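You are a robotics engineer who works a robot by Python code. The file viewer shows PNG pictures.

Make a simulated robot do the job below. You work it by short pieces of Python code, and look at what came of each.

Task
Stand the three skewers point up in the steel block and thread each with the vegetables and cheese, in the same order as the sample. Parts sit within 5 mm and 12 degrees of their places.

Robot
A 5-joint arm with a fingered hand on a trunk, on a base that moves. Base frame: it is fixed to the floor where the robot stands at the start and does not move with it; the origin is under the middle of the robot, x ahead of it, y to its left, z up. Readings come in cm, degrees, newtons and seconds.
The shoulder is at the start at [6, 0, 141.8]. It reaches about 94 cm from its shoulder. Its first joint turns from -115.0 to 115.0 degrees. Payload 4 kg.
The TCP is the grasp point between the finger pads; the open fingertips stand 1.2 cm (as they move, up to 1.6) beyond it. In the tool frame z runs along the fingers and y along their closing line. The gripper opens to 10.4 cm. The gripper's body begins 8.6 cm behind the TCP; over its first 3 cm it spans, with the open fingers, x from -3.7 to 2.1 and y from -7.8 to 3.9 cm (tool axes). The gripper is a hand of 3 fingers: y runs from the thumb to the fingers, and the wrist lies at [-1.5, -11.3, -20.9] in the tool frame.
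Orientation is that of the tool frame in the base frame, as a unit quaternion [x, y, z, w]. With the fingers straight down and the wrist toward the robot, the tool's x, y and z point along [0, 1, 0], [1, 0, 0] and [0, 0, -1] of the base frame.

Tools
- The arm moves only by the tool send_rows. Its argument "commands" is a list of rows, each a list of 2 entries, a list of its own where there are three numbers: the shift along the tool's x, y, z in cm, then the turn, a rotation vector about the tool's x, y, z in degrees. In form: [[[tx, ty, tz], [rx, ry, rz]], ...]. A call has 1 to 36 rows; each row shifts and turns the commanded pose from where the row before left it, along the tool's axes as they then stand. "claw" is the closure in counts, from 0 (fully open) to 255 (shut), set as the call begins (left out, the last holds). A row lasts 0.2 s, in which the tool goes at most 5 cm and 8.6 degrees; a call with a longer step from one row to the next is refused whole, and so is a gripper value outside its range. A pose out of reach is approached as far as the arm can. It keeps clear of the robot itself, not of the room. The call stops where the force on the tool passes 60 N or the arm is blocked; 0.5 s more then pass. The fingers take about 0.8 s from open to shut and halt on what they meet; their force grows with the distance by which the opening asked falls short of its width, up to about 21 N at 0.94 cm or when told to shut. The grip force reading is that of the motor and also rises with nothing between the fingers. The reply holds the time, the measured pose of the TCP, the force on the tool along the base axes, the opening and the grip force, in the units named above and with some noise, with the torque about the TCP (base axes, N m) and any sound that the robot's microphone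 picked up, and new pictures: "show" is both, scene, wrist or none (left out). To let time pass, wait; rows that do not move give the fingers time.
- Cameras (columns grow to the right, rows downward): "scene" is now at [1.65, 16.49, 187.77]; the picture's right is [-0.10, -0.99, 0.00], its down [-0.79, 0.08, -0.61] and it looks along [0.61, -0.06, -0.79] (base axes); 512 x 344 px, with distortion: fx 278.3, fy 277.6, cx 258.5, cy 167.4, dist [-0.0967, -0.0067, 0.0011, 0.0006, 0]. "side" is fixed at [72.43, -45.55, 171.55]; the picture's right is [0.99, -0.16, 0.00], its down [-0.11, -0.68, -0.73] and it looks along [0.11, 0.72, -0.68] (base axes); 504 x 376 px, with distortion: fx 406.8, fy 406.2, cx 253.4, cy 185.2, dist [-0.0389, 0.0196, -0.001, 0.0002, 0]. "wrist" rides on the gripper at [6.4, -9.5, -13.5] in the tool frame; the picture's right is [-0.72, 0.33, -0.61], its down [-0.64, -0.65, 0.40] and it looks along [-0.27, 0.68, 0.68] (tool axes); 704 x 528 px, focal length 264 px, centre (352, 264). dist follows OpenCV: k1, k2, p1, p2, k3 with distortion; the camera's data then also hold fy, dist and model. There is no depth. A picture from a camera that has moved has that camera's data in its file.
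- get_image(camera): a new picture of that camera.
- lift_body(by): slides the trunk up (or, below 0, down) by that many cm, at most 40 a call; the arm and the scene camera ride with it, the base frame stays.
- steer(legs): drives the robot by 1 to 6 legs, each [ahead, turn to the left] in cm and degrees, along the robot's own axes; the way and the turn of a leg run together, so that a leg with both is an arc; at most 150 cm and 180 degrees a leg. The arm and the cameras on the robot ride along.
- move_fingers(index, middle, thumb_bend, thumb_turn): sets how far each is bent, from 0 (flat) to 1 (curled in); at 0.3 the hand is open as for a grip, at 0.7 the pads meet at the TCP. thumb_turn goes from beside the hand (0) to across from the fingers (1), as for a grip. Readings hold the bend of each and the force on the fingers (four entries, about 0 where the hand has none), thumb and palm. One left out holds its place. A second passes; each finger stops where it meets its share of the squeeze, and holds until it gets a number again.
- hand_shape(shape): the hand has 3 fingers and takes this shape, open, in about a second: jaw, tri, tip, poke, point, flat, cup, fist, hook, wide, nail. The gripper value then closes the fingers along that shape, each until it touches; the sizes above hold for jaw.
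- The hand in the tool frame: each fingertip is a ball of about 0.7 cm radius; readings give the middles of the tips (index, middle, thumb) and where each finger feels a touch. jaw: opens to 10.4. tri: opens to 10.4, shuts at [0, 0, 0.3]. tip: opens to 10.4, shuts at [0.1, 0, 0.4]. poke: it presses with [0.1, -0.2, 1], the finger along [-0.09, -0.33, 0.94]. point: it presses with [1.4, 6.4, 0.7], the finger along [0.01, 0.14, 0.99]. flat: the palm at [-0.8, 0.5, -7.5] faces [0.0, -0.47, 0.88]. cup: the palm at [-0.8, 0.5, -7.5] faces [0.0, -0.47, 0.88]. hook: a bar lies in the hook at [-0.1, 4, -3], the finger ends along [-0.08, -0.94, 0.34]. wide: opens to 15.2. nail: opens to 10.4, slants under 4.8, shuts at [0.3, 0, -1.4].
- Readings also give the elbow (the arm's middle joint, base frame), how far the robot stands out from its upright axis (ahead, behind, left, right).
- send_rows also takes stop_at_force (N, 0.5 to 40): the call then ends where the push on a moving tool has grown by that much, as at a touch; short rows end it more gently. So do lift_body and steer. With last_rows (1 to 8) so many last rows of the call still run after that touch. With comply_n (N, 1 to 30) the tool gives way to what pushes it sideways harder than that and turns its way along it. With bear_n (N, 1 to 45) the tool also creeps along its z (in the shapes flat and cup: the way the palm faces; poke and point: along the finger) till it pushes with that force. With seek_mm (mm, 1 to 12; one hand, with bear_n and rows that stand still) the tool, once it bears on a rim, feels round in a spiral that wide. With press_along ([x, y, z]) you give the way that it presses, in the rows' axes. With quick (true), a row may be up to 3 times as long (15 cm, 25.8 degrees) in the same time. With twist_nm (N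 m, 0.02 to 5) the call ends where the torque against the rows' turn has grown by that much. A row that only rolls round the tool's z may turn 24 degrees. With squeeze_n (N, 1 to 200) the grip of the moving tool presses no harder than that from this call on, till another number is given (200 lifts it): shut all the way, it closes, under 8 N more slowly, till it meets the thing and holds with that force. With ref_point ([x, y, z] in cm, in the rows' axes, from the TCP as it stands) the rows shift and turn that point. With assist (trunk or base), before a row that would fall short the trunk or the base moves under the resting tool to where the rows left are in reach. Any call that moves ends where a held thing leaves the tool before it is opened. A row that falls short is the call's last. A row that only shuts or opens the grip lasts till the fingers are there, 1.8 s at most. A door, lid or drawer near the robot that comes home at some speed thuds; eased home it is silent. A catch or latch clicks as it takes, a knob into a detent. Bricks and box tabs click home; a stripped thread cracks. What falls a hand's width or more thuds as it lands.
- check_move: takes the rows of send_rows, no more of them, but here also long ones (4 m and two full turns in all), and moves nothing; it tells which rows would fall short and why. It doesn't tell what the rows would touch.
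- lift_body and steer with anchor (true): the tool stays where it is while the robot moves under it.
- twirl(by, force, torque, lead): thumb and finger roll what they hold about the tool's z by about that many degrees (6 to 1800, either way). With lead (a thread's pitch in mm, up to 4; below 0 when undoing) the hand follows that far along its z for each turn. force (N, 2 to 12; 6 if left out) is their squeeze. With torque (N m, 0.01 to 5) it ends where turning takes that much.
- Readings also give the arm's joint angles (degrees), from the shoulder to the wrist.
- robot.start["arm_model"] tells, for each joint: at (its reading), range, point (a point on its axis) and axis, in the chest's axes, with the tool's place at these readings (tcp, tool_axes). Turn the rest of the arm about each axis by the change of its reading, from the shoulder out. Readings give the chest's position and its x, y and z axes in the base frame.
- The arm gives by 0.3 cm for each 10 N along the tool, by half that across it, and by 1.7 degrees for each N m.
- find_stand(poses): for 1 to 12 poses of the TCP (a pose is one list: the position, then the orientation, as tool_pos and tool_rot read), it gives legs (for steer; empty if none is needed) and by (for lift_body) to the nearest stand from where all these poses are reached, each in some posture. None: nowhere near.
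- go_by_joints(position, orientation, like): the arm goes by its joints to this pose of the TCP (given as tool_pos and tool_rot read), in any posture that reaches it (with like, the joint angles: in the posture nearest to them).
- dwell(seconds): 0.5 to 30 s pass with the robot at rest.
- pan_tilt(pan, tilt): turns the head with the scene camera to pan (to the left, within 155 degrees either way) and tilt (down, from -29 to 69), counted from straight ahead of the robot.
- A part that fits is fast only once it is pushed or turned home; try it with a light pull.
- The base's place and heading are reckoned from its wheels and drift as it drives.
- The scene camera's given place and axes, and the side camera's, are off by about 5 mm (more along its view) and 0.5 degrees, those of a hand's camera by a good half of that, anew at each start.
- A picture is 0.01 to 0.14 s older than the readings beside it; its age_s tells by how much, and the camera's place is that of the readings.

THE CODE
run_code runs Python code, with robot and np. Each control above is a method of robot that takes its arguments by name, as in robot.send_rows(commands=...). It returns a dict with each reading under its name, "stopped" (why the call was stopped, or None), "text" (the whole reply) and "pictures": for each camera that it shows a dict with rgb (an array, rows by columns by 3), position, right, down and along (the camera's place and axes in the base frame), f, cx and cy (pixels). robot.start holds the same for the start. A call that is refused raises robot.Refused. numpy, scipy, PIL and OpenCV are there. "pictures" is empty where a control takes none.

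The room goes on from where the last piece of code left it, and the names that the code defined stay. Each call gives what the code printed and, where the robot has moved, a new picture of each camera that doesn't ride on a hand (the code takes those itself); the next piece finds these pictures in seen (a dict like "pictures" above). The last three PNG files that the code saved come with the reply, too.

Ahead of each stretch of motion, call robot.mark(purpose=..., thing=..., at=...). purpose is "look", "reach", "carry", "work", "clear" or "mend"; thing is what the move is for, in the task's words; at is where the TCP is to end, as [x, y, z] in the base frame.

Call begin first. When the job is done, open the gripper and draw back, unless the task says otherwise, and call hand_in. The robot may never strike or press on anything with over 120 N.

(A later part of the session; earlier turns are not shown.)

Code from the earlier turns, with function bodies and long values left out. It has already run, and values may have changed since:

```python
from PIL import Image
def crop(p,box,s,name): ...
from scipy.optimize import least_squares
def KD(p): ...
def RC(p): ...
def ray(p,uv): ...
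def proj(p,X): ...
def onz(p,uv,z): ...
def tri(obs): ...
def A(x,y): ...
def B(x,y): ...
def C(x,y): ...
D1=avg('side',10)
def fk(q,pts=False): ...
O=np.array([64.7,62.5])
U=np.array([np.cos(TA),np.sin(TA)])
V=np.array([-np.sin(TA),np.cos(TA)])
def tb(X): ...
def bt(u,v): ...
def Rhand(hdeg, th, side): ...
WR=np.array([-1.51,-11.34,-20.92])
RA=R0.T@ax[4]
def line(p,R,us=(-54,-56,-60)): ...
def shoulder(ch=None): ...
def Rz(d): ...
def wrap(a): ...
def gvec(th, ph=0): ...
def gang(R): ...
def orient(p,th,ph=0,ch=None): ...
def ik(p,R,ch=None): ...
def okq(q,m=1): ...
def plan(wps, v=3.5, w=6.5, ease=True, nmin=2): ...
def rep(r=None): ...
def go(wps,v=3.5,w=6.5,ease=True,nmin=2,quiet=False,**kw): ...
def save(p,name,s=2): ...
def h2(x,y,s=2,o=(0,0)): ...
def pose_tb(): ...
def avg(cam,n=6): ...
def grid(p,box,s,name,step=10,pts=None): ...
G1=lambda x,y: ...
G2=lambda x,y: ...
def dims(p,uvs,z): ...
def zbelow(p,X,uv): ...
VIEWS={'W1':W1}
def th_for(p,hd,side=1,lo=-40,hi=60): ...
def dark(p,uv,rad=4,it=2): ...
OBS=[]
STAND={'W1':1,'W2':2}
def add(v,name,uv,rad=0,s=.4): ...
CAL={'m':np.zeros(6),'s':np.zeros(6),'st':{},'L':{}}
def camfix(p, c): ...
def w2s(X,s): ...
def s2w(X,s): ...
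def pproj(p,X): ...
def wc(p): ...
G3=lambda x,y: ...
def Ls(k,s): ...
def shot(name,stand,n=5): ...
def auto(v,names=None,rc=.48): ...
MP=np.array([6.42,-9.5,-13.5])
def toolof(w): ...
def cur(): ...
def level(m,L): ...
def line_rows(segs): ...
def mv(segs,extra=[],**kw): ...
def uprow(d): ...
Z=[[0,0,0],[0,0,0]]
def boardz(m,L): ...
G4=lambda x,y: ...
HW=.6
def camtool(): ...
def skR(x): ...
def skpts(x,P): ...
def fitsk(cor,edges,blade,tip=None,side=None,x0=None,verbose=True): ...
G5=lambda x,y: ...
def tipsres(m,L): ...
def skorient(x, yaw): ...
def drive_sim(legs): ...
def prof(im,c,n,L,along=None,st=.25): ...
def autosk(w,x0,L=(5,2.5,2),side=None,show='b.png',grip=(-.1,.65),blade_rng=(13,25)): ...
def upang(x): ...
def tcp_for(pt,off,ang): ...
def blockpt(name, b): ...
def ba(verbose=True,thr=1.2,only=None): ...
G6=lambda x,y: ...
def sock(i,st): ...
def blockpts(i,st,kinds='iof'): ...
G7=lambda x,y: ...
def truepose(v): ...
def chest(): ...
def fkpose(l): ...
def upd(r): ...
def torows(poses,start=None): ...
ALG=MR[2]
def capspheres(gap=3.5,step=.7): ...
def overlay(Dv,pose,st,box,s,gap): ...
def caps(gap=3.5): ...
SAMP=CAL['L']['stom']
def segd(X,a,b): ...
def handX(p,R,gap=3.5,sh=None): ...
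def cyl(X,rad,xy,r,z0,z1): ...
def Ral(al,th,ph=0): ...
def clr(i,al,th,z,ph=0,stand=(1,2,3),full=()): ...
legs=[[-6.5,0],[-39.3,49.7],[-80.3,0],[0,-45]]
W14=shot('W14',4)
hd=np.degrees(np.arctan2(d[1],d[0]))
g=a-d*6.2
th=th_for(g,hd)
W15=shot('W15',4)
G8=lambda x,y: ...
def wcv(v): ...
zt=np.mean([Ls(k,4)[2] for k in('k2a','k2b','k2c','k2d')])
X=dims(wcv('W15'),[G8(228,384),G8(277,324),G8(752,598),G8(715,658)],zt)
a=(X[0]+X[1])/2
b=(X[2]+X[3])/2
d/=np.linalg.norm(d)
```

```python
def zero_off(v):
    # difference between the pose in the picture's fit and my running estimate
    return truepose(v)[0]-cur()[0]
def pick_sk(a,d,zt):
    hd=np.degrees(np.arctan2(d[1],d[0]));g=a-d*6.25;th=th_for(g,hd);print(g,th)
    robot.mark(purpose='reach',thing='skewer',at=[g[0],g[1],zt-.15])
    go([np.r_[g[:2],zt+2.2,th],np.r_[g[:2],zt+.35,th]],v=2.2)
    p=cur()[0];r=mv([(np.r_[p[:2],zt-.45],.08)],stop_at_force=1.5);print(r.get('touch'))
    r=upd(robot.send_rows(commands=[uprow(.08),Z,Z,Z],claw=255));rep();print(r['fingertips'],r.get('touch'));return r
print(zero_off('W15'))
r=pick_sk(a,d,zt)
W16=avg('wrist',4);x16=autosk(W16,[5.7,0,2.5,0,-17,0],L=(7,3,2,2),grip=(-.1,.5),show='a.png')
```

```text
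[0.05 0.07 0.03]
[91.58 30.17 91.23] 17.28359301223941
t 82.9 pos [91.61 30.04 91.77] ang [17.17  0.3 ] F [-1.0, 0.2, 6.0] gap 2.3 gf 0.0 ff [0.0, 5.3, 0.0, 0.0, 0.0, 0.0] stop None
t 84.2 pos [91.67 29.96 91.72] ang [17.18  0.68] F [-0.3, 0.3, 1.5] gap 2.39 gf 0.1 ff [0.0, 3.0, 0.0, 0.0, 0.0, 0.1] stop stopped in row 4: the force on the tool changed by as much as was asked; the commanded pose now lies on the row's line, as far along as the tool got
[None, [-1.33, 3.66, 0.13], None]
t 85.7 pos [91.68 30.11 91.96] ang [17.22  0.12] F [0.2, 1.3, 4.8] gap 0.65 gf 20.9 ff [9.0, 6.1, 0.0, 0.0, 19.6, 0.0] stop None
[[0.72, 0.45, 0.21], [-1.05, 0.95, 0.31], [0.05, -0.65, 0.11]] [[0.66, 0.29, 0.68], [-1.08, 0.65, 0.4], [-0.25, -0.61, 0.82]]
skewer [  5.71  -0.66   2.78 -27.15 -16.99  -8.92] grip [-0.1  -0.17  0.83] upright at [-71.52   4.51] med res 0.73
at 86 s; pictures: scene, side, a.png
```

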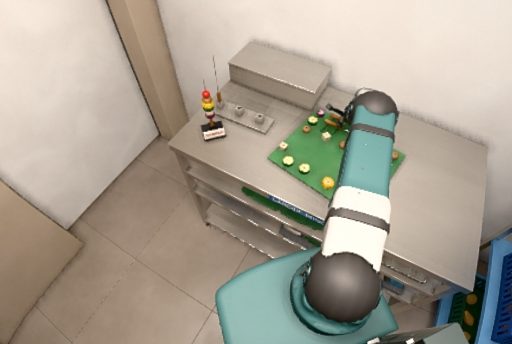

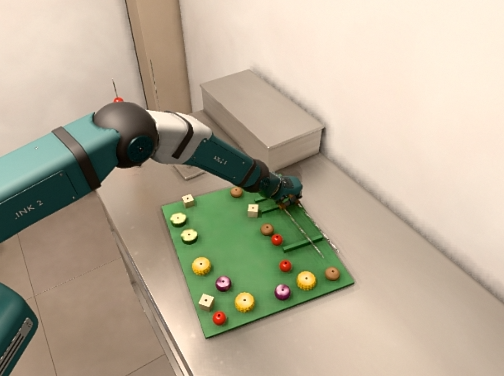

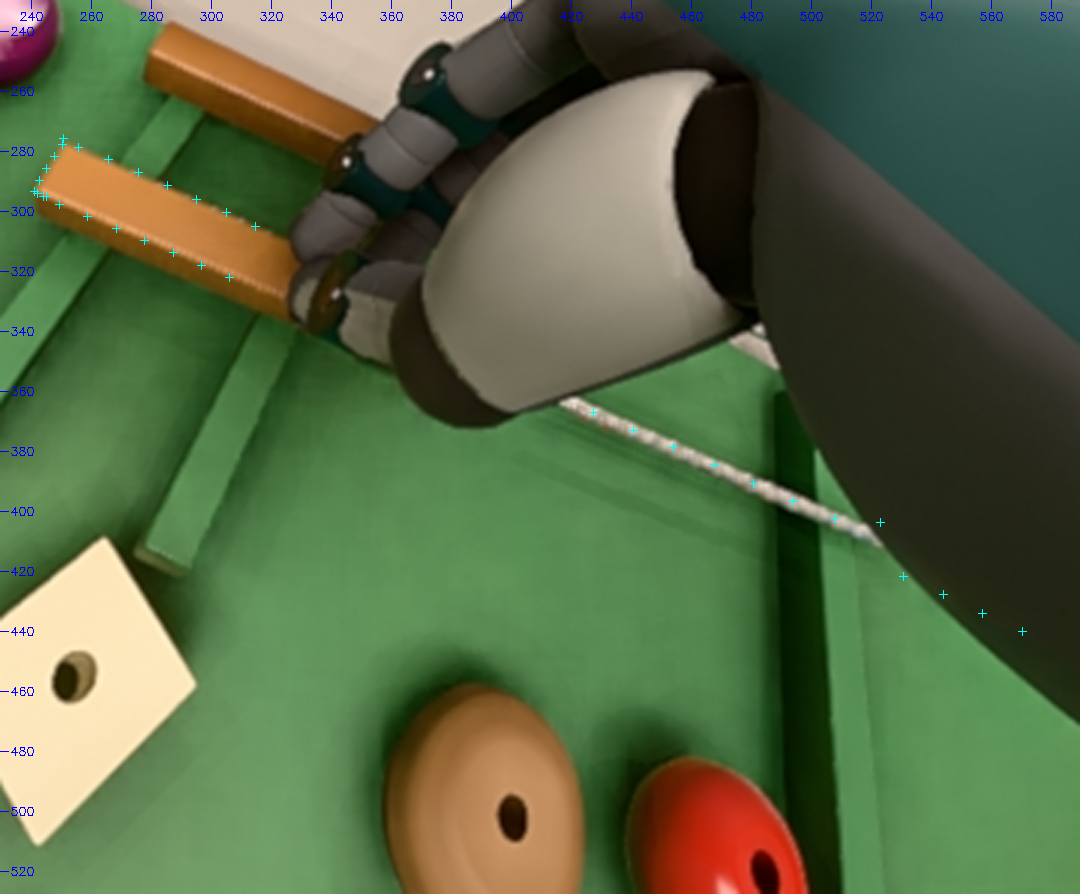

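```python
D16=avg('side',8);Image.fromarray(np.hstack([grid(D1,(255,170,350,275),7,None),grid(D16,(255,170,350,275),7,None)])).save('a.png')
p,R=cur();print(p,R)
for u in((250.5,276.5),(241,293)):print(onz(wc(W16),u,91.23))
print(onz(wc(W16),(420,363.5),90.63),onz(wc(W16),(520,408.5),90.63),onz(wc(W16),(286,236.5),91.23),Ls('k3b',4))
```

```text
[91.68 30.11 91.96] [[-0.21  0.98 -0.06]
 [ 0.93  0.22  0.29]
 [ 0.3   0.   -0.96]]
[90.21 36.45 91.23]
[88.99 35.95 91.23]
[93.82 24.05 90.63] [96.42 15.94 90.63] [94.57 37.38 91.23] [94.56 37.51 91.26]
at 86 s; pictures: a.png
```

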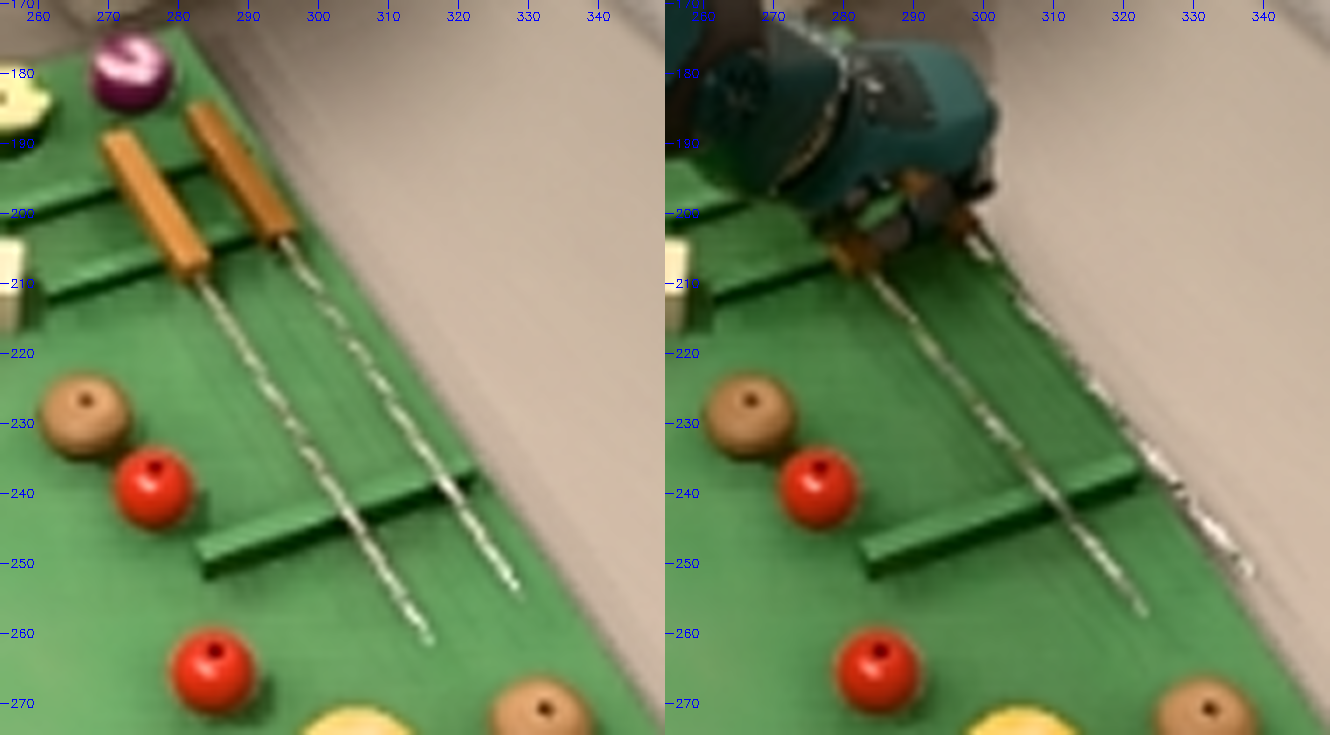

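```python
ct=camtool()
def onx(uv,x): o,d=ray(ct,uv);return o+d*(x-o[0])/d[0]
for n,uv,xs in(('DIP',(352.3,269),(1.2,1.5)),('PIP',(378.2,243.8),(1.4,1.8)),('IP',(332,350),(.7,1.0)),('DIP shut',(345.8,277.8),(1.2,1.5)),('PIP shut',(372.8,251),(1.4,1.8)),('IP shut',(337.7,335.3),(.7,1.))):
    print(n,[onx(uv,x) for x in xs])
print(R.T@(Ls('ch2',4)-p))
for u in((105,537),(197,686),(38,847)):print(R.T@(onz(wc(W16),h2(*u,3,(230,230)),91.62)-p))
Dc=camfix(D16,CAL['s'])
for u in((297.5,203.5),(338.3,252),(283.3,209),(323.3,257.3)):print(R.T@(w2s(onz(Dc,u,90.63),CAL['st'][4])-p))
save(W16,'a.png',1)
```

```text
DIP [array([ 1.2 ,  3.32, -0.54]), array([ 1.5 ,  2.59, -1.29])]
PIP [array([ 1.4 ,  4.07, -3.1 ]), array([ 1.8 ,  2.99, -3.93])]
IP [array([ 0.7 , -3.05, -1.74]), array([ 1.  , -3.37, -2.35])]
DIP shut [array([ 1.2 ,  2.62, -0.2 ]), array([ 1.5 ,  1.93, -0.97])]
PIP shut [array([ 1.4 ,  3.53, -2.81]), array([ 1.8 ,  2.5 , -3.66])]
IP shut [array([ 0.7 , -2.14, -1.65]), array([ 1.  , -2.51, -2.27])]
[ 0.96 -7.9   0.82]
[ 1.52 -6.17  0.81]
[-0.66 -7.31  0.13]
[ 0.41 -9.58  0.46]
[-1.68  4.58  0.88]
[-19.76   6.54  -4.72]
[-2.11  0.02  0.74]
[-19.79   2.28  -4.74]
at 86 s; pictures: a.png
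```

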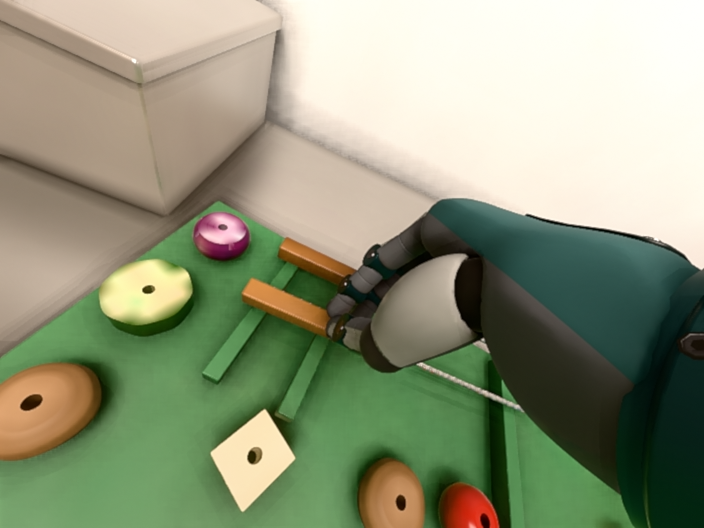

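```python
p,R=cur();c=p-R[:,1]*.5;c[2]=p[2]
robot.mark(purpose='mend',thing='skewer',at=[c[0],c[1],91.05])
r=upd(robot.send_rows(commands=[Z],claw=195));rep()
r=mv([(c,.25),(np.r_[c[:2],91.4],.15),(np.r_[c[:2],90.8],.08)],stop_at_force=1.5);print(r.get('touch'),r['fingertips'])
w=avg('wrist',3);grid(w,(220,220,420,380),4,'a.png',20)
```

```text
t 87.2 pos [91.69 30.11 91.97] ang [17.12 -0.01] F [-0.8, -0.2, -0.2] gap 2.59 gf 0.1 ff [0.1, 0.1, 0.0, 0.1, 0.1, 0.0] stop None
t 89.9 pos [91.21 29.94 91.18] ang [17.19 -0.  ] F [-0.2, -0.1, 0.2] gap 2.54 gf 0.0 ff [0.1, 0.0, 0.0, 0.0, 0.6, 0.1] stop stopped in row 10: the force on the tool changed by as much as was asked; the commanded pose now lies on the row's line, as far along as the tool got
[None, None, [-0.39, -2.3, 1.26]] [[0.59, 1.98, 0.41], [-1.16, 2.0, 0.39], [-0.04, -2.01, 0.34]]
at 90 s; pictures: scene, side, a.png
```

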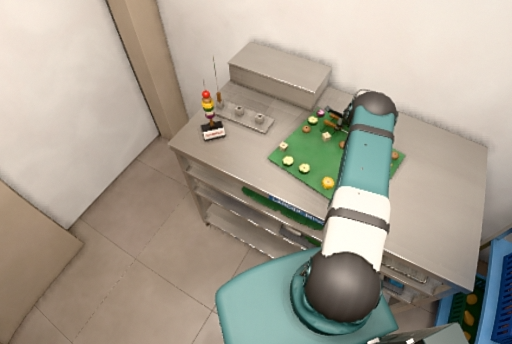

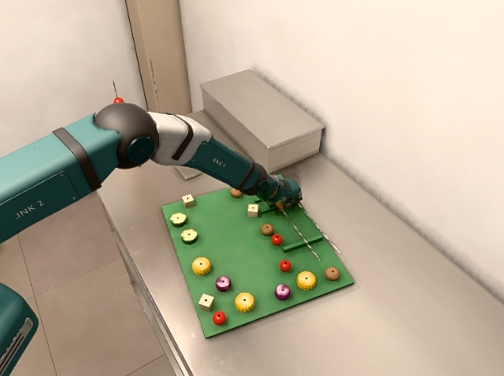

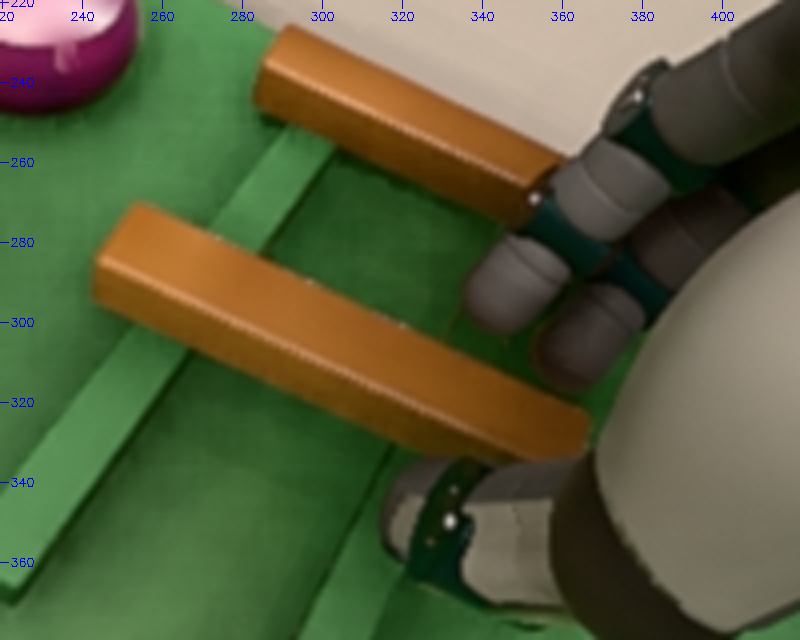

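```python
robot.mark(purpose='reach',thing='skewer',at=list(cur()[0]))
r=upd(robot.send_rows(commands=[uprow(.05),Z,Z,Z],claw=255));rep();print(r['fingertips'],r.get('touch'))
W16=avg('wrist',4);x16=autosk(W16,[5.7,-.3,2.4,0,-17.2,-2],L=(5,3,2,2),grip=(-.1,.6),show='a.png',blade_rng=(12,19))
```

```text
t 91.4 pos [91.22 29.95 91.22] ang [17.2   0.05] F [1.0, 0.3, 0.2] gap 0.71 gf 21.3 ff [12.6, 7.3, 0.0, 0.0, 19.8, 0.0] stop None
[[0.51, 1.11, 0.42], [-1.21, 1.11, 0.42], [0.08, -1.06, 0.3]] [[0.49, 0.72, 0.49], [-1.12, 0.68, 0.45], [-0.03, -0.6, 0.35]]
skewer [  5.91  -0.2    1.89   6.45 -17.14   0.53] grip [ 0.03 -0.16  0.08] upright at [-72.87   0.43] med res 0.36
at 91 s; pictures: scene, side, a.png
```

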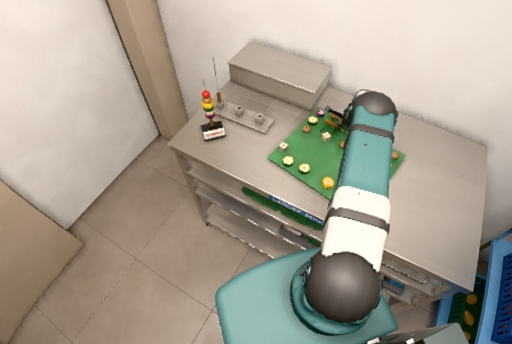

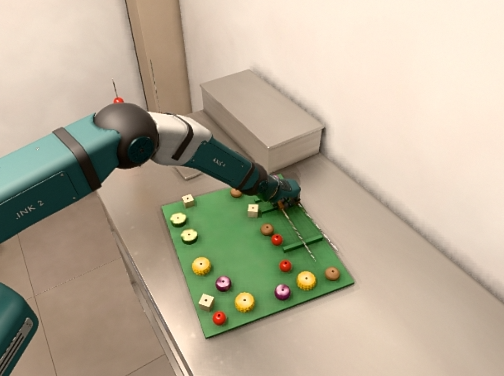

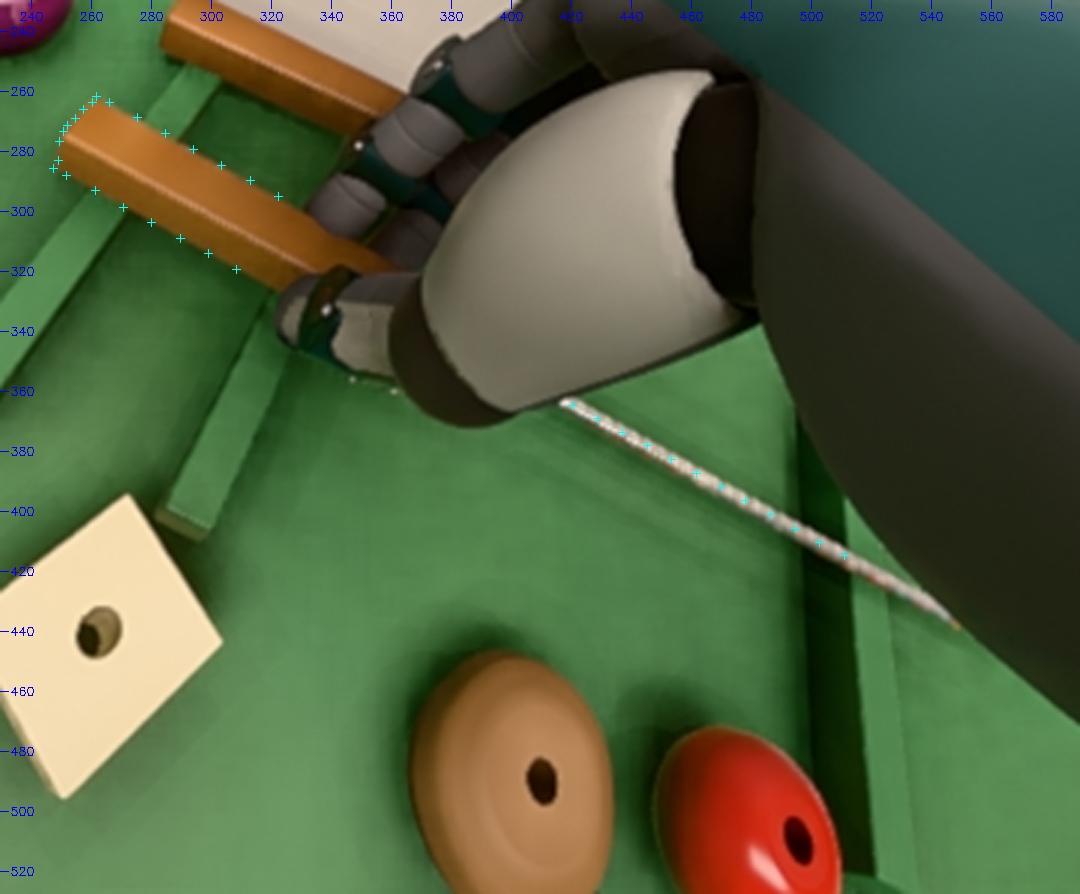

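```python
p,R=cur();th,ph=gang(R);x=np.array([5.75,-.05,2.35,0,-17.2,.5]);ang=upang(x);s1=sock(1,4)
tg=tcp_for(s1+np.r_[-3*U-2*V,6],x[:3],ang)
robot.mark(purpose='carry',thing='skewer',at=list(s1+[0,0,2.8]))
r=go([[p[0],p[1],94,th,ph],np.r_[bt(7,-35),101,5,0],np.r_[bt(0,-22),106,-45,0],np.r_[tg,ang]],v=3.2,w=7)
W17=shot('W17',4);x17=autosk(W17,x,L=(7,3,2,2),grip=(-.02,.5),show='b.png',blade_rng=(12,21))
grid(W17,(40,150,260,330),6,'a.png',10,pproj(wc(W17),list(blockpts(1,4).values())+list(blockpts(2,4).values())))
```

```text
t 96.6 pos [ 65.3   50.4  104.74] ang [-72.79  -0.55] F [0.2, 1.0, -0.4] gap 0.7 gf 20.6 ff [11.8, 8.4, 0.0, 0.1, 20.1, 0.1] stop None
skewer [  5.81   0.16   2.34  -3.96 -17.29   0.33] grip [-0.06  0.06  0.52] upright at [-72.73  -0.92] med res 0.17
at 97 s; pictures: scene, side, b.png, a.png
```

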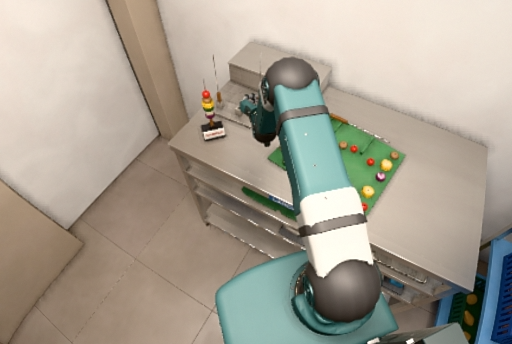

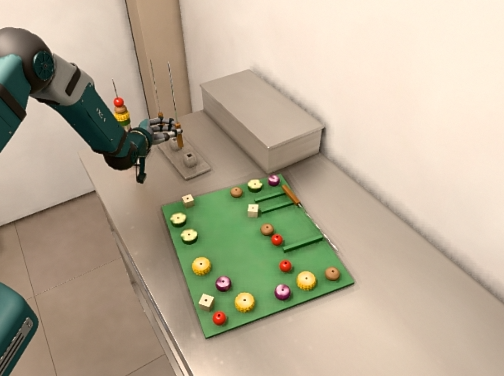

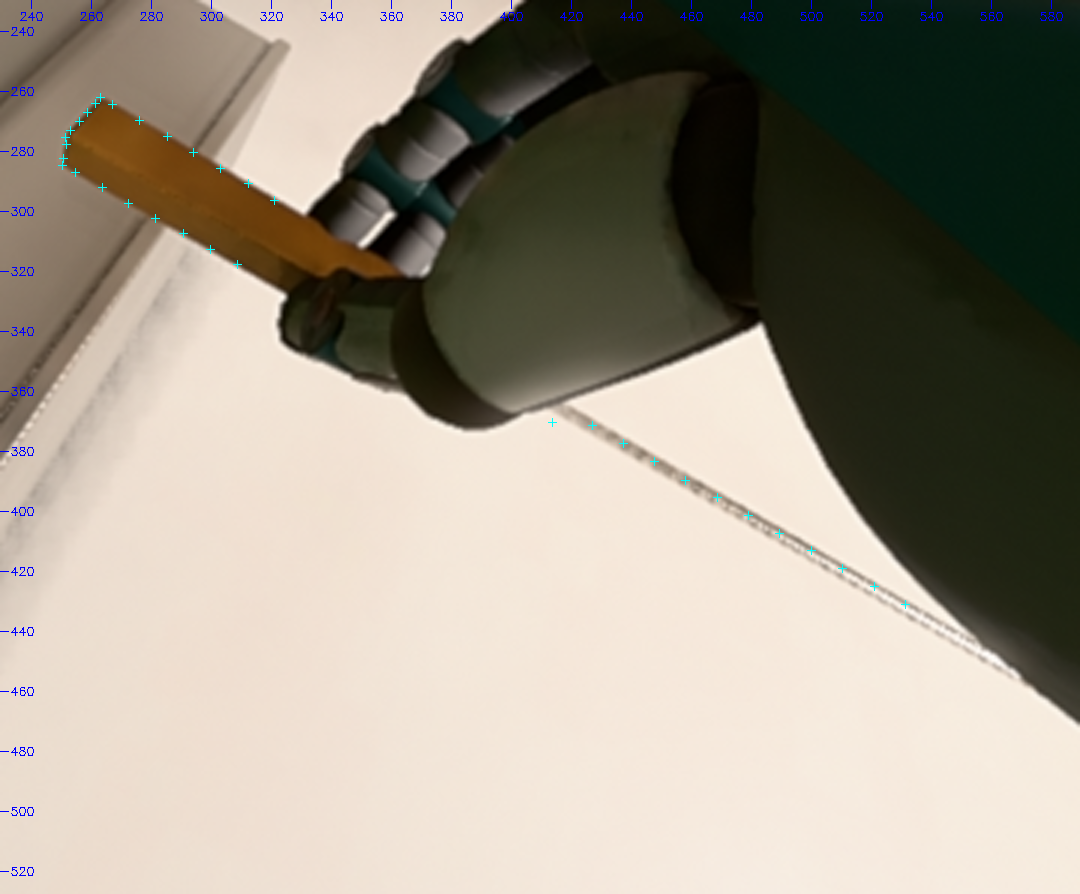

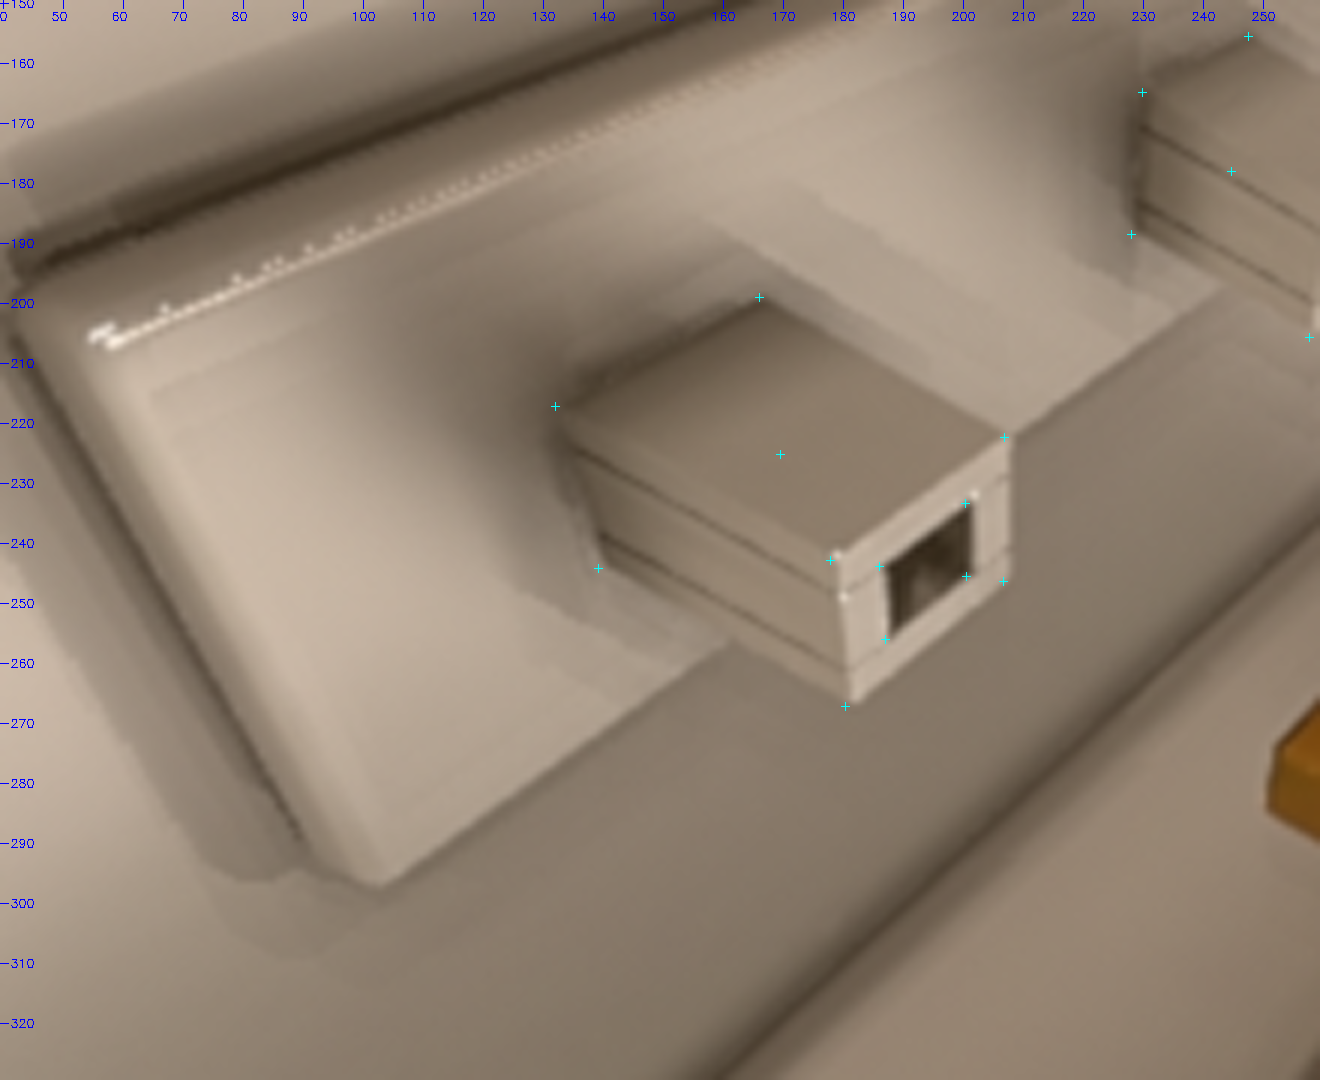

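```python
G9=lambda x,y:h2(x,y,6,(40,150))
for k,u in {'1i-+':(971,500),'1i--':(886,566),'1i+-':(891,638),'1i++':(974,572),'1o-+':(1011,433),'1o--':(834,556),'1o+-':(852,705),'1o++':(1011,578),'1f-+':(765,297),'1f+-':(601,567)}.items(): add('W17','B'+k,G9(*u),0,.6)
ba(only=['W17'])
x17=autosk(W17,x17,show=None,grip=(-.02,.5),blade_rng=(13,21));ang=upang(x17);s1=sock(1,4)-zero_off('W17')*.5
t1=tcp_for(s1+[0,0,3],x17[:3],ang);t2=tcp_for(s1+[0,0,.8],x17[:3],ang)
Rq=orient(t2,*ang);print('hand yaw',np.degrees(np.arctan2(Rq[1,2],Rq[0,2])),CAL['B'][3]+CAL['st'][4][2])
r=go([np.r_[t1,ang],np.r_[t2,ang]],v=1.8,w=4)
W18=shot('W18',4);D18=avg('side',10);x18=autosk(W18,x17,show=None,grip=(-.02,.5),blade_rng=(13,21))
p,R=cur();E=p+R@x18[:3];print(E-sock(1,4))
im1=grid(W18,(190,200,300,310),8,None,10,np.r_[pproj(wc(W18),list(blockpts(1,4).values())),pproj(camtool(),skpts(x18,[[0,HW,-HW],[0,-HW,-HW],[0,-HW,HW]]))])
im2=grid(D18,(175,125,205,169),20,None,5,proj(camfix(D18,CAL['s']),s2w(np.array([E,sock(1,4),p+R@skpts(x18,[[-8,0,0]])[0]]),CAL['st'][4])))
Image.fromarray(np.hstack([im1,im2])).save('a.png')
```

```text
W17 {} rms 0.25 [-0.03 -0.   -0.    0.   -0.02  0.01]
mount [ 0.07 -0.08  0.63  0.27 -0.23 -0.12] [0.06 0.06 0.09 0.15 0.12 0.11] side [-0.01  0.   -0.21  0.01  0.04 -0.05] 
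block [64.08 63.36 92.59 24.68 10.13  0.7   1.39  3.46] [0.7  0.57 0.09 0.47 0.09 0.01 0.01 0.03] stands {1: array([0.14, 0.05, 0.05]), 2: array([ 0.23, -0.13, -0.15]), 3: array([-0.14, -0.64, -0.25]), 4: array([-0.58, -0.52, -0.23])}
skewer [  5.81   0.16   2.36  -3.85 -17.38   0.4 ] grip [-0.06  0.05  0.52] upright at [-72.64  -0.97] med res 0.20
hand yaw 26.30362773363533 24.450247366625806
t 98.3 pos [67.37 53.28 99.7 ] ang [-72.36  -0.78] F [0.1, -0.5, -0.1] gap 0.8 gf 21.2 ff [12.6, 8.3, 0.0, 0.1, 21.2, 0.0] stop None
skewer [  5.77   0.28   2.38  -3.97 -17.47   1.72] grip [-0.09  0.03  0.54] upright at [-72.6   -2.29] med res 0.33
[-0.04  0.05  0.88]
at 98 s; pictures: scene, side, a.png
```

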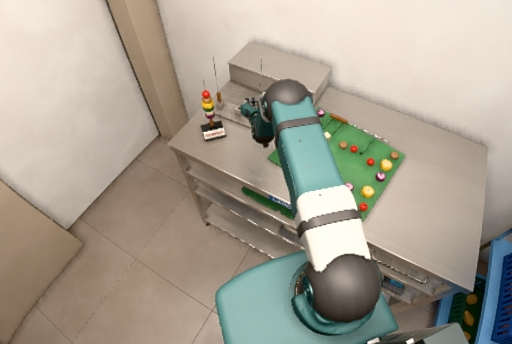

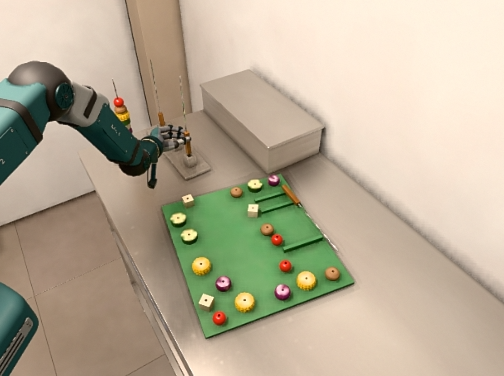

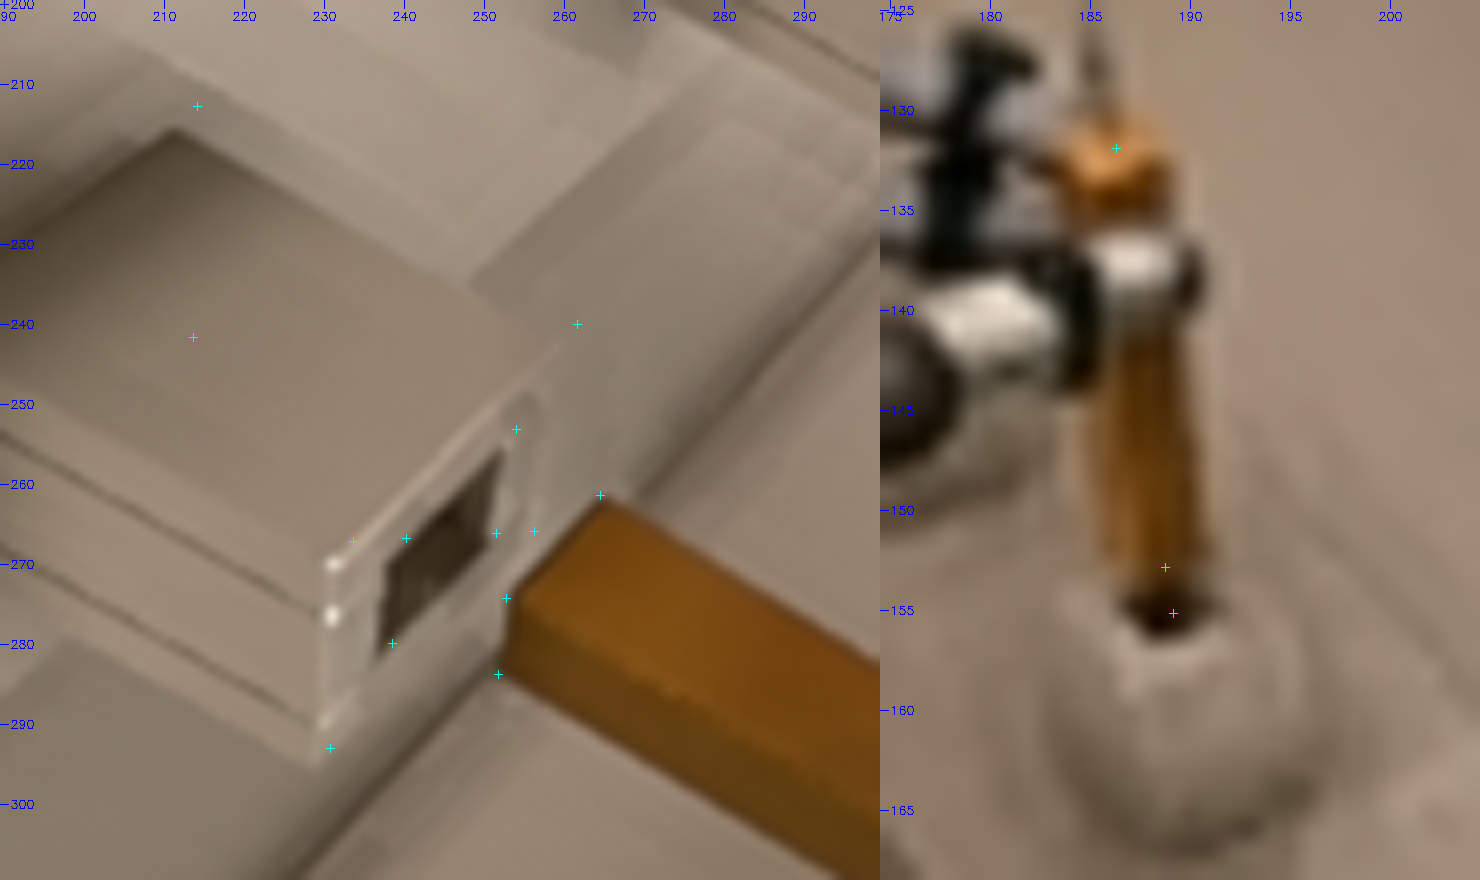

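```python
def locate(v,pts,sg=.6):
    # pts: {landmark: pixel}; refits only this picture's own pose
    for k,u in pts.items(): add(v,k,u,0,sg)
    X=w2s(np.array([blockpt(k,CAL['B']) if k[0]=='B' else CAL['L'][k] for k in pts]),CAL['st'][STAND[v]]);U_=np.array(list(pts.values()))
    s=least_squares(lambda n:np.r_[((pproj(camfix(VIEWS[v],CAL['m']+n),X)-U_)/sg).ravel(),n/[.1,.1,.1,.1,.1,.1]],np.zeros(6),loss='soft_l1');CAL['v'][v]=s.x;print(v,s.x,'rms',np.sqrt((s.fun[:-6]**2).mean())*sg)
G10=lambda x,y:h2(x,y,8,(190,200))
locate('W18',{'B1i-+':G10(503,447),'B1i--':G10(386,562),'B1i+-':G10(376,660),'B1i++':G10(487,546),'B1o--':G10(331,562),'B1o+-':G10(316,769),'B1f-+':G10(175,126)})
p,R=truepose('W18');off=p+R@x18[:3]-sock(1,4);print(off)
def insert(off):
    p,R=cur();c=p-[off[0],off[1],0];h=off[2]
    r=mv([(c-[0,0,.3],.2),(c-[0,0,h+.5],.15),(c-[0,0,h+2.9],.35),(c-[0,0,h+4.0],.12)],stop_at_force=3);print('depth',p[2]-cur()[0][2]-h,r.get('touch'));return p[2]-cur()[0][2]-h
dep=insert(off)
w=avg('wrist',3);grid(w,(220,220,420,380),4,'a.png',20)
```

```text
W18 [ 0.1  -0.14  0.05  0.01  0.02  0.03] rms 0.39084064996260864
[-0.18  0.14  0.87]
t 103.7 pos [67.46 53.16 95.41] ang [-72.42  -0.69] F [-0.4, 0.1, 0.8] gap 0.87 gf 21.0 ff [12.5, 8.8, 0.0, 0.0, 20.7, 0.0] stop stopped in row 24: the force on the tool changed by as much as was asked; the commanded pose now lies on the row's line, as far along as the tool got
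depth 3.419439665983006 [[0.38, 0.57, 0.28], [-1.13, 0.61, 0.26], [-0.22, -0.66, 0.34]]
at 104 s; pictures: scene, side, a.png
```

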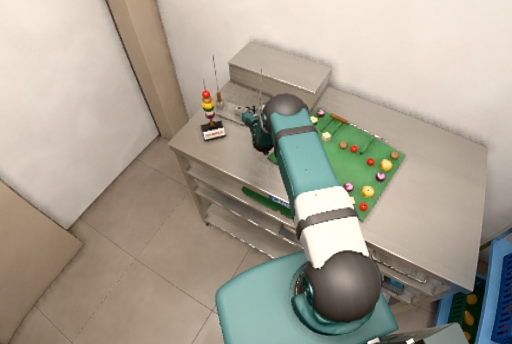

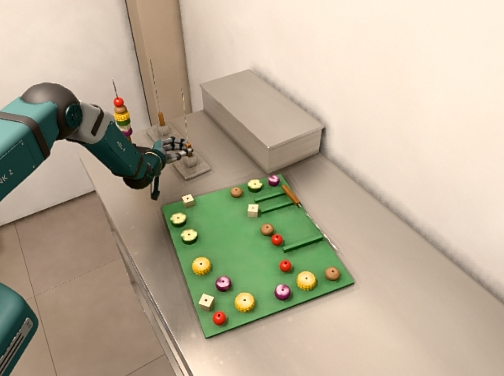

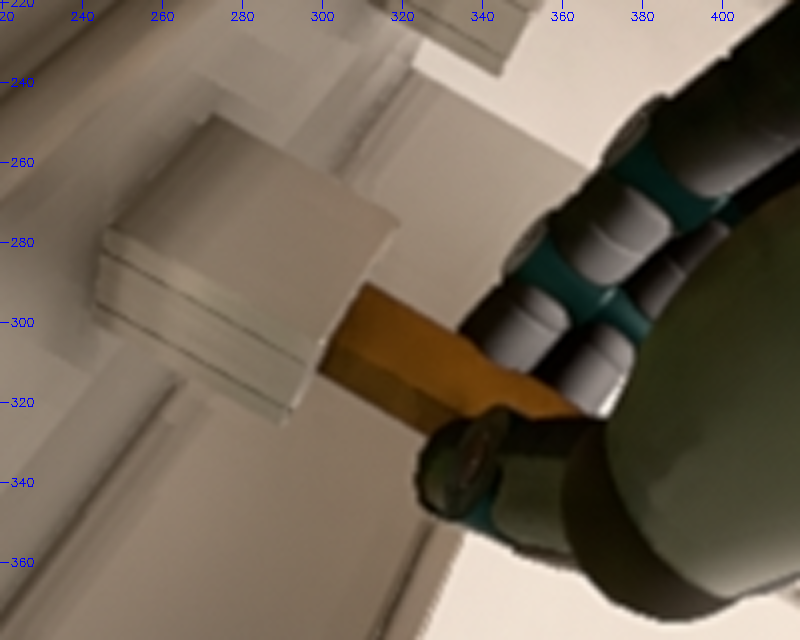

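```python
def caps(gap=3.5):
    a=RA;Wp=WR;e=gap/2+.7
    C=[(Wp,Wp,4.4),(Wp,Wp+5.5*a,3.9),(Wp+5.5*a,Wp+8.5*a,3.5)]
    for x in(-2.1,.5): C.append(([x,-4.3,-12.2],[x,2.8,-7.9],1.7))
    for x,xt in((.9,.6),(-1.5,-1.1)):
        pip=[x,3.4+(e-1.05)*.72,-3.0-(e-1.05)*.25];dip=[(x+xt)/2,2.45+(e-1.05)*.87,-.45-(e-1.05)*.25];C+=[([x,3.2,-7.3],pip,.95),(pip,dip,.85),(dip,[xt,e,.42],.75)]
    mc=[.3,-3.2-e*.35,-4.8];ip=[0,-2.25-(e-1.05)*.95,-1.7];C+=[([.5,-3.3,-9.6],mc,1.45),(mc,ip,.95),(ip,[0,-e,.35],.8)]
    cam=MP-ALG*1.3;C+=[(cam,cam,1.9),(cam,Wp+7.5*a+[2,0,0],.8),(cam-1.8*a,Wp+5*a+[3,0,0],.6)]
    return [(np.array(p,float),np.array(q,float),r) for p,q,r in C]
from functools import lru_cache
_cs=capspheres
capspheres=lru_cache(None)(lambda gap=3.5:_cs(gap))
CUR={'st':4};STACK={1:None,2:None,3:None}   # height of each stack's top; None: no skewer
STACK[1]=STACK[3]=97.2
TIP={}
def skaxis(i):
    s=blockpt('B%dc'%i,CAL['B']);return s,TIP.get(i,s+[0,0,23.4])
def clear(p,R,gap=3.5,skip=()):
    X,rad,ids=handX(p,R,gap,chest());X=s2w(X,CAL['st'][CUR['st']]);o={}
    o['sample']=min(cyl(X,rad,SAMP,2.2,96,109.3).min(),cyl(X,rad,SAMP,.2,88,116.3).min(),cyl(X,rad,SAMP,7,88,93).min())
    for j in(1,2,3):
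        s,t=skaxis(j);m=np.ones(len(X),bool) if j not in skip else ~np.isin(ids,(6,7,9,10,12,13))
        o[j]=cyl(X,rad,s,1.9,88,92.6)[m].min()
        if STACK[j]:
            o[j]=min(o[j],(segd(X,s,t)-rad-.15)[m].min(),cyl(X,rad,s,.8,88,97.2)[m].min(),cyl(X,rad,s,2.2,97,STACK[j])[m].min() if STACK[j]>98 else 99)
    T=np.c_[(X[:,:2]-O)@U,(X[:,:2]-O)@V,X[:,2]];d=np.maximum(np.array([17.3,-25.5,0])-T,T-[45,19,101]);o['box']=(np.linalg.norm(np.maximum(d,0),axis=1)-rad).min()
    m=~np.isin(ids,(6,7,9,10,12,13))&(T[:,0]>-33);o['table']=(X[:,2]-rad-np.where(T[:,1]<-20,92.2,88.4))[m].min() if m.any() else 99
    return o
def safe(ps,gap=3.5,skip=()):
    C=[clear(p,R,gap,skip) for p,R in ps];return {k:round(float(min(c[k] for c in C)),1) for k in C[0]}
def release_sk(i):
    p,R=cur();th,ph=gang(R);hv=R[:,2].copy();hv[2]=0;hv/=np.linalg.norm(hv)
    robot.mark(purpose='clear',thing='skewer',at=list(p-hv*5+[0,0,4]))
    upd(robot.send_rows(commands=[Z],claw=185));rep();STACK[i]=97.2
    return [np.r_[p-hv*2.5+[0,0,1],th,ph],np.r_[p-hv*5+[0,0,4],th,ph]]
wps=release_sk(1)
g=np.array([95.9,31.3,0]);th=th_for(g,108.)
wps+=[np.r_[bt(-3,-24),104,-35,0],np.r_[g[:2]-[2.5,1.5],97,th,0]]
ps=plan(wps,3.5,7.5);print(len(ps),safe(ps[:4],3.,(1,)),safe(ps[4:],3.),ik(*ps[-1]))
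```

```text
t 104.8 pos [67.49 53.1  95.36] ang [-72.45  -0.82] F [-0.3, -0.2, -0.8] gap 2.9 gf 0.0 ff [0.0, 0.1, 0.0, 0.1, 0.0, 0.0] stop None
22 {'sample': 6.1, 1: 4.3, 2: 5.5, 3: 14.9, 'box': 17.8, 'table': -0.3} {'sample': 13.8, 1: 4.8, 2: 14.9, 3: 22.2, 'box': 9.6, 'table': 6.8} (array([36.27, 72.9 , 59.38,  9.14, 19.16]), np.float64(63.99873238691146))
at 105 s; pictures: scene, side
```

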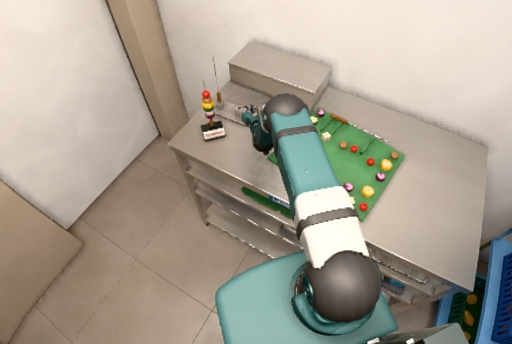

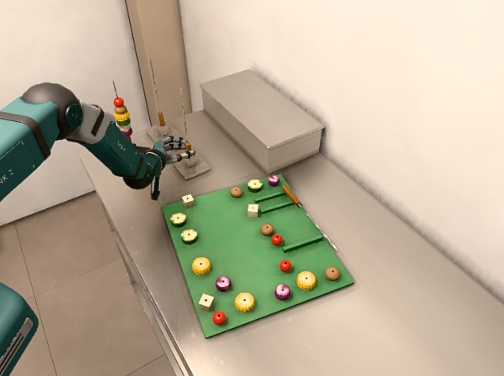

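```python
robot.mark(purpose='reach',thing='skewer',at=[g[0],g[1],91.2])
r=go(wps,3.5,7.5)
W19=shot('W19',4);grid(W19,(200,220,560,480),4,'a.png',20)
```

```text
t 109.8 pos [93.4  29.77 97.2 ] ang [11.79  0.33] F [-0.7, -0.5, -0.3] gap 2.87 gf 0.1 ff [0.0, 0.0, 0.0, 0.0, 0.0, 0.1] stop None
at 110 s; pictures: scene, side, a.png
```

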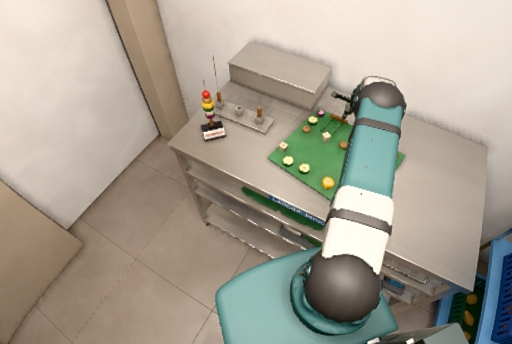

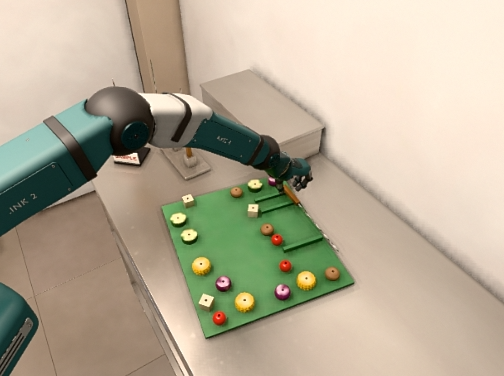

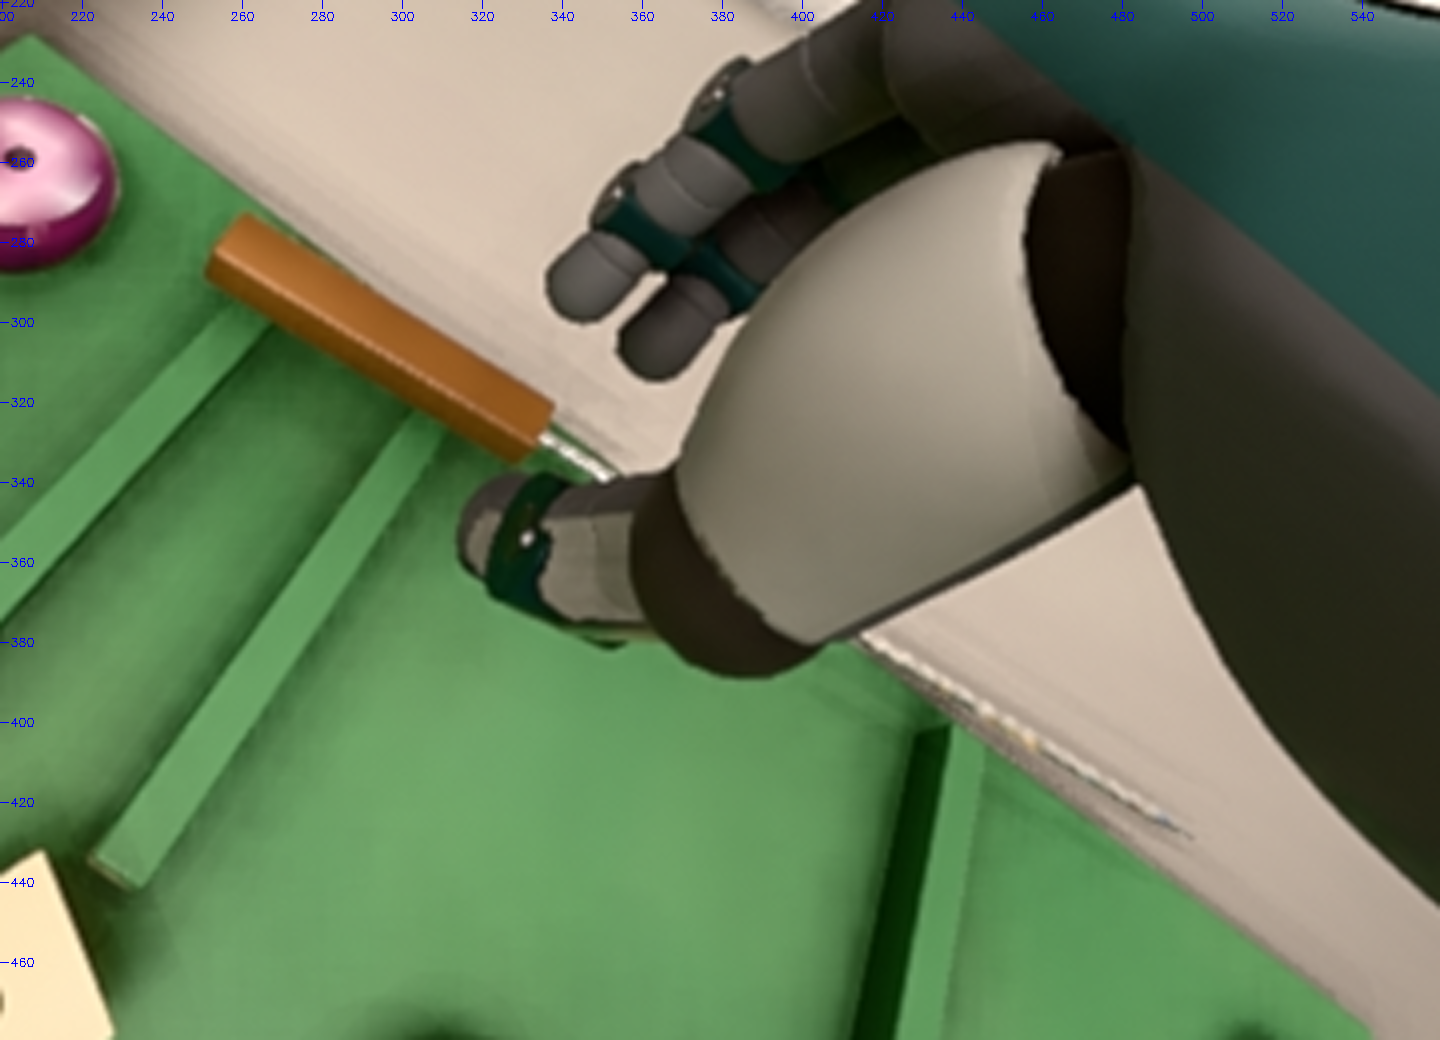

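```python
G11=lambda x,y:h2(x,y,4,(200,220))
auto('W19',['zu3','ch2']);locate('W19',{'on3':G11(20,158),**{o[1]:o[2] for o in OBS if o[0]=='W19'}})
D19=avg('side',8);c=wcv('W19');Dc=camfix(D19,CAL['s']);st=CAL['st'][4]
Ds=dict(Dc);Ds['position']=w2s(Dc['position'],st)
for k in('right','down','along'):Ds[k]=Rz(st[2])@Dc[k]
X=dims(c,[G11(214,250),G11(245,211),G11(556,406),G11(534,441)],91.2)
print(tri([(c,G11(1197,838)),(Ds,(339,252.5))]),onz(c,G11(1197,838),90.6))
Image.fromarray(np.hstack([grid(D19,(270,175,350,265),9,None),grid(W19,(245,265,345,346),10,None)])).save('a.png')
```

```text
W19 [-0.   -0.07  0.    0.    0.02  0.04] rms 0.18776508659958038
 [[93.5, 37.06], [94.61, 37.45], [97.08, 29.85], [96.06, 29.64]] [1.18, 7.99, 1.04, 7.84]
(array([102.52,  11.46,  90.79]), [0.03, 0.03]) [102.73  11.28  90.6 ]
at 110 s; pictures: a.png
```

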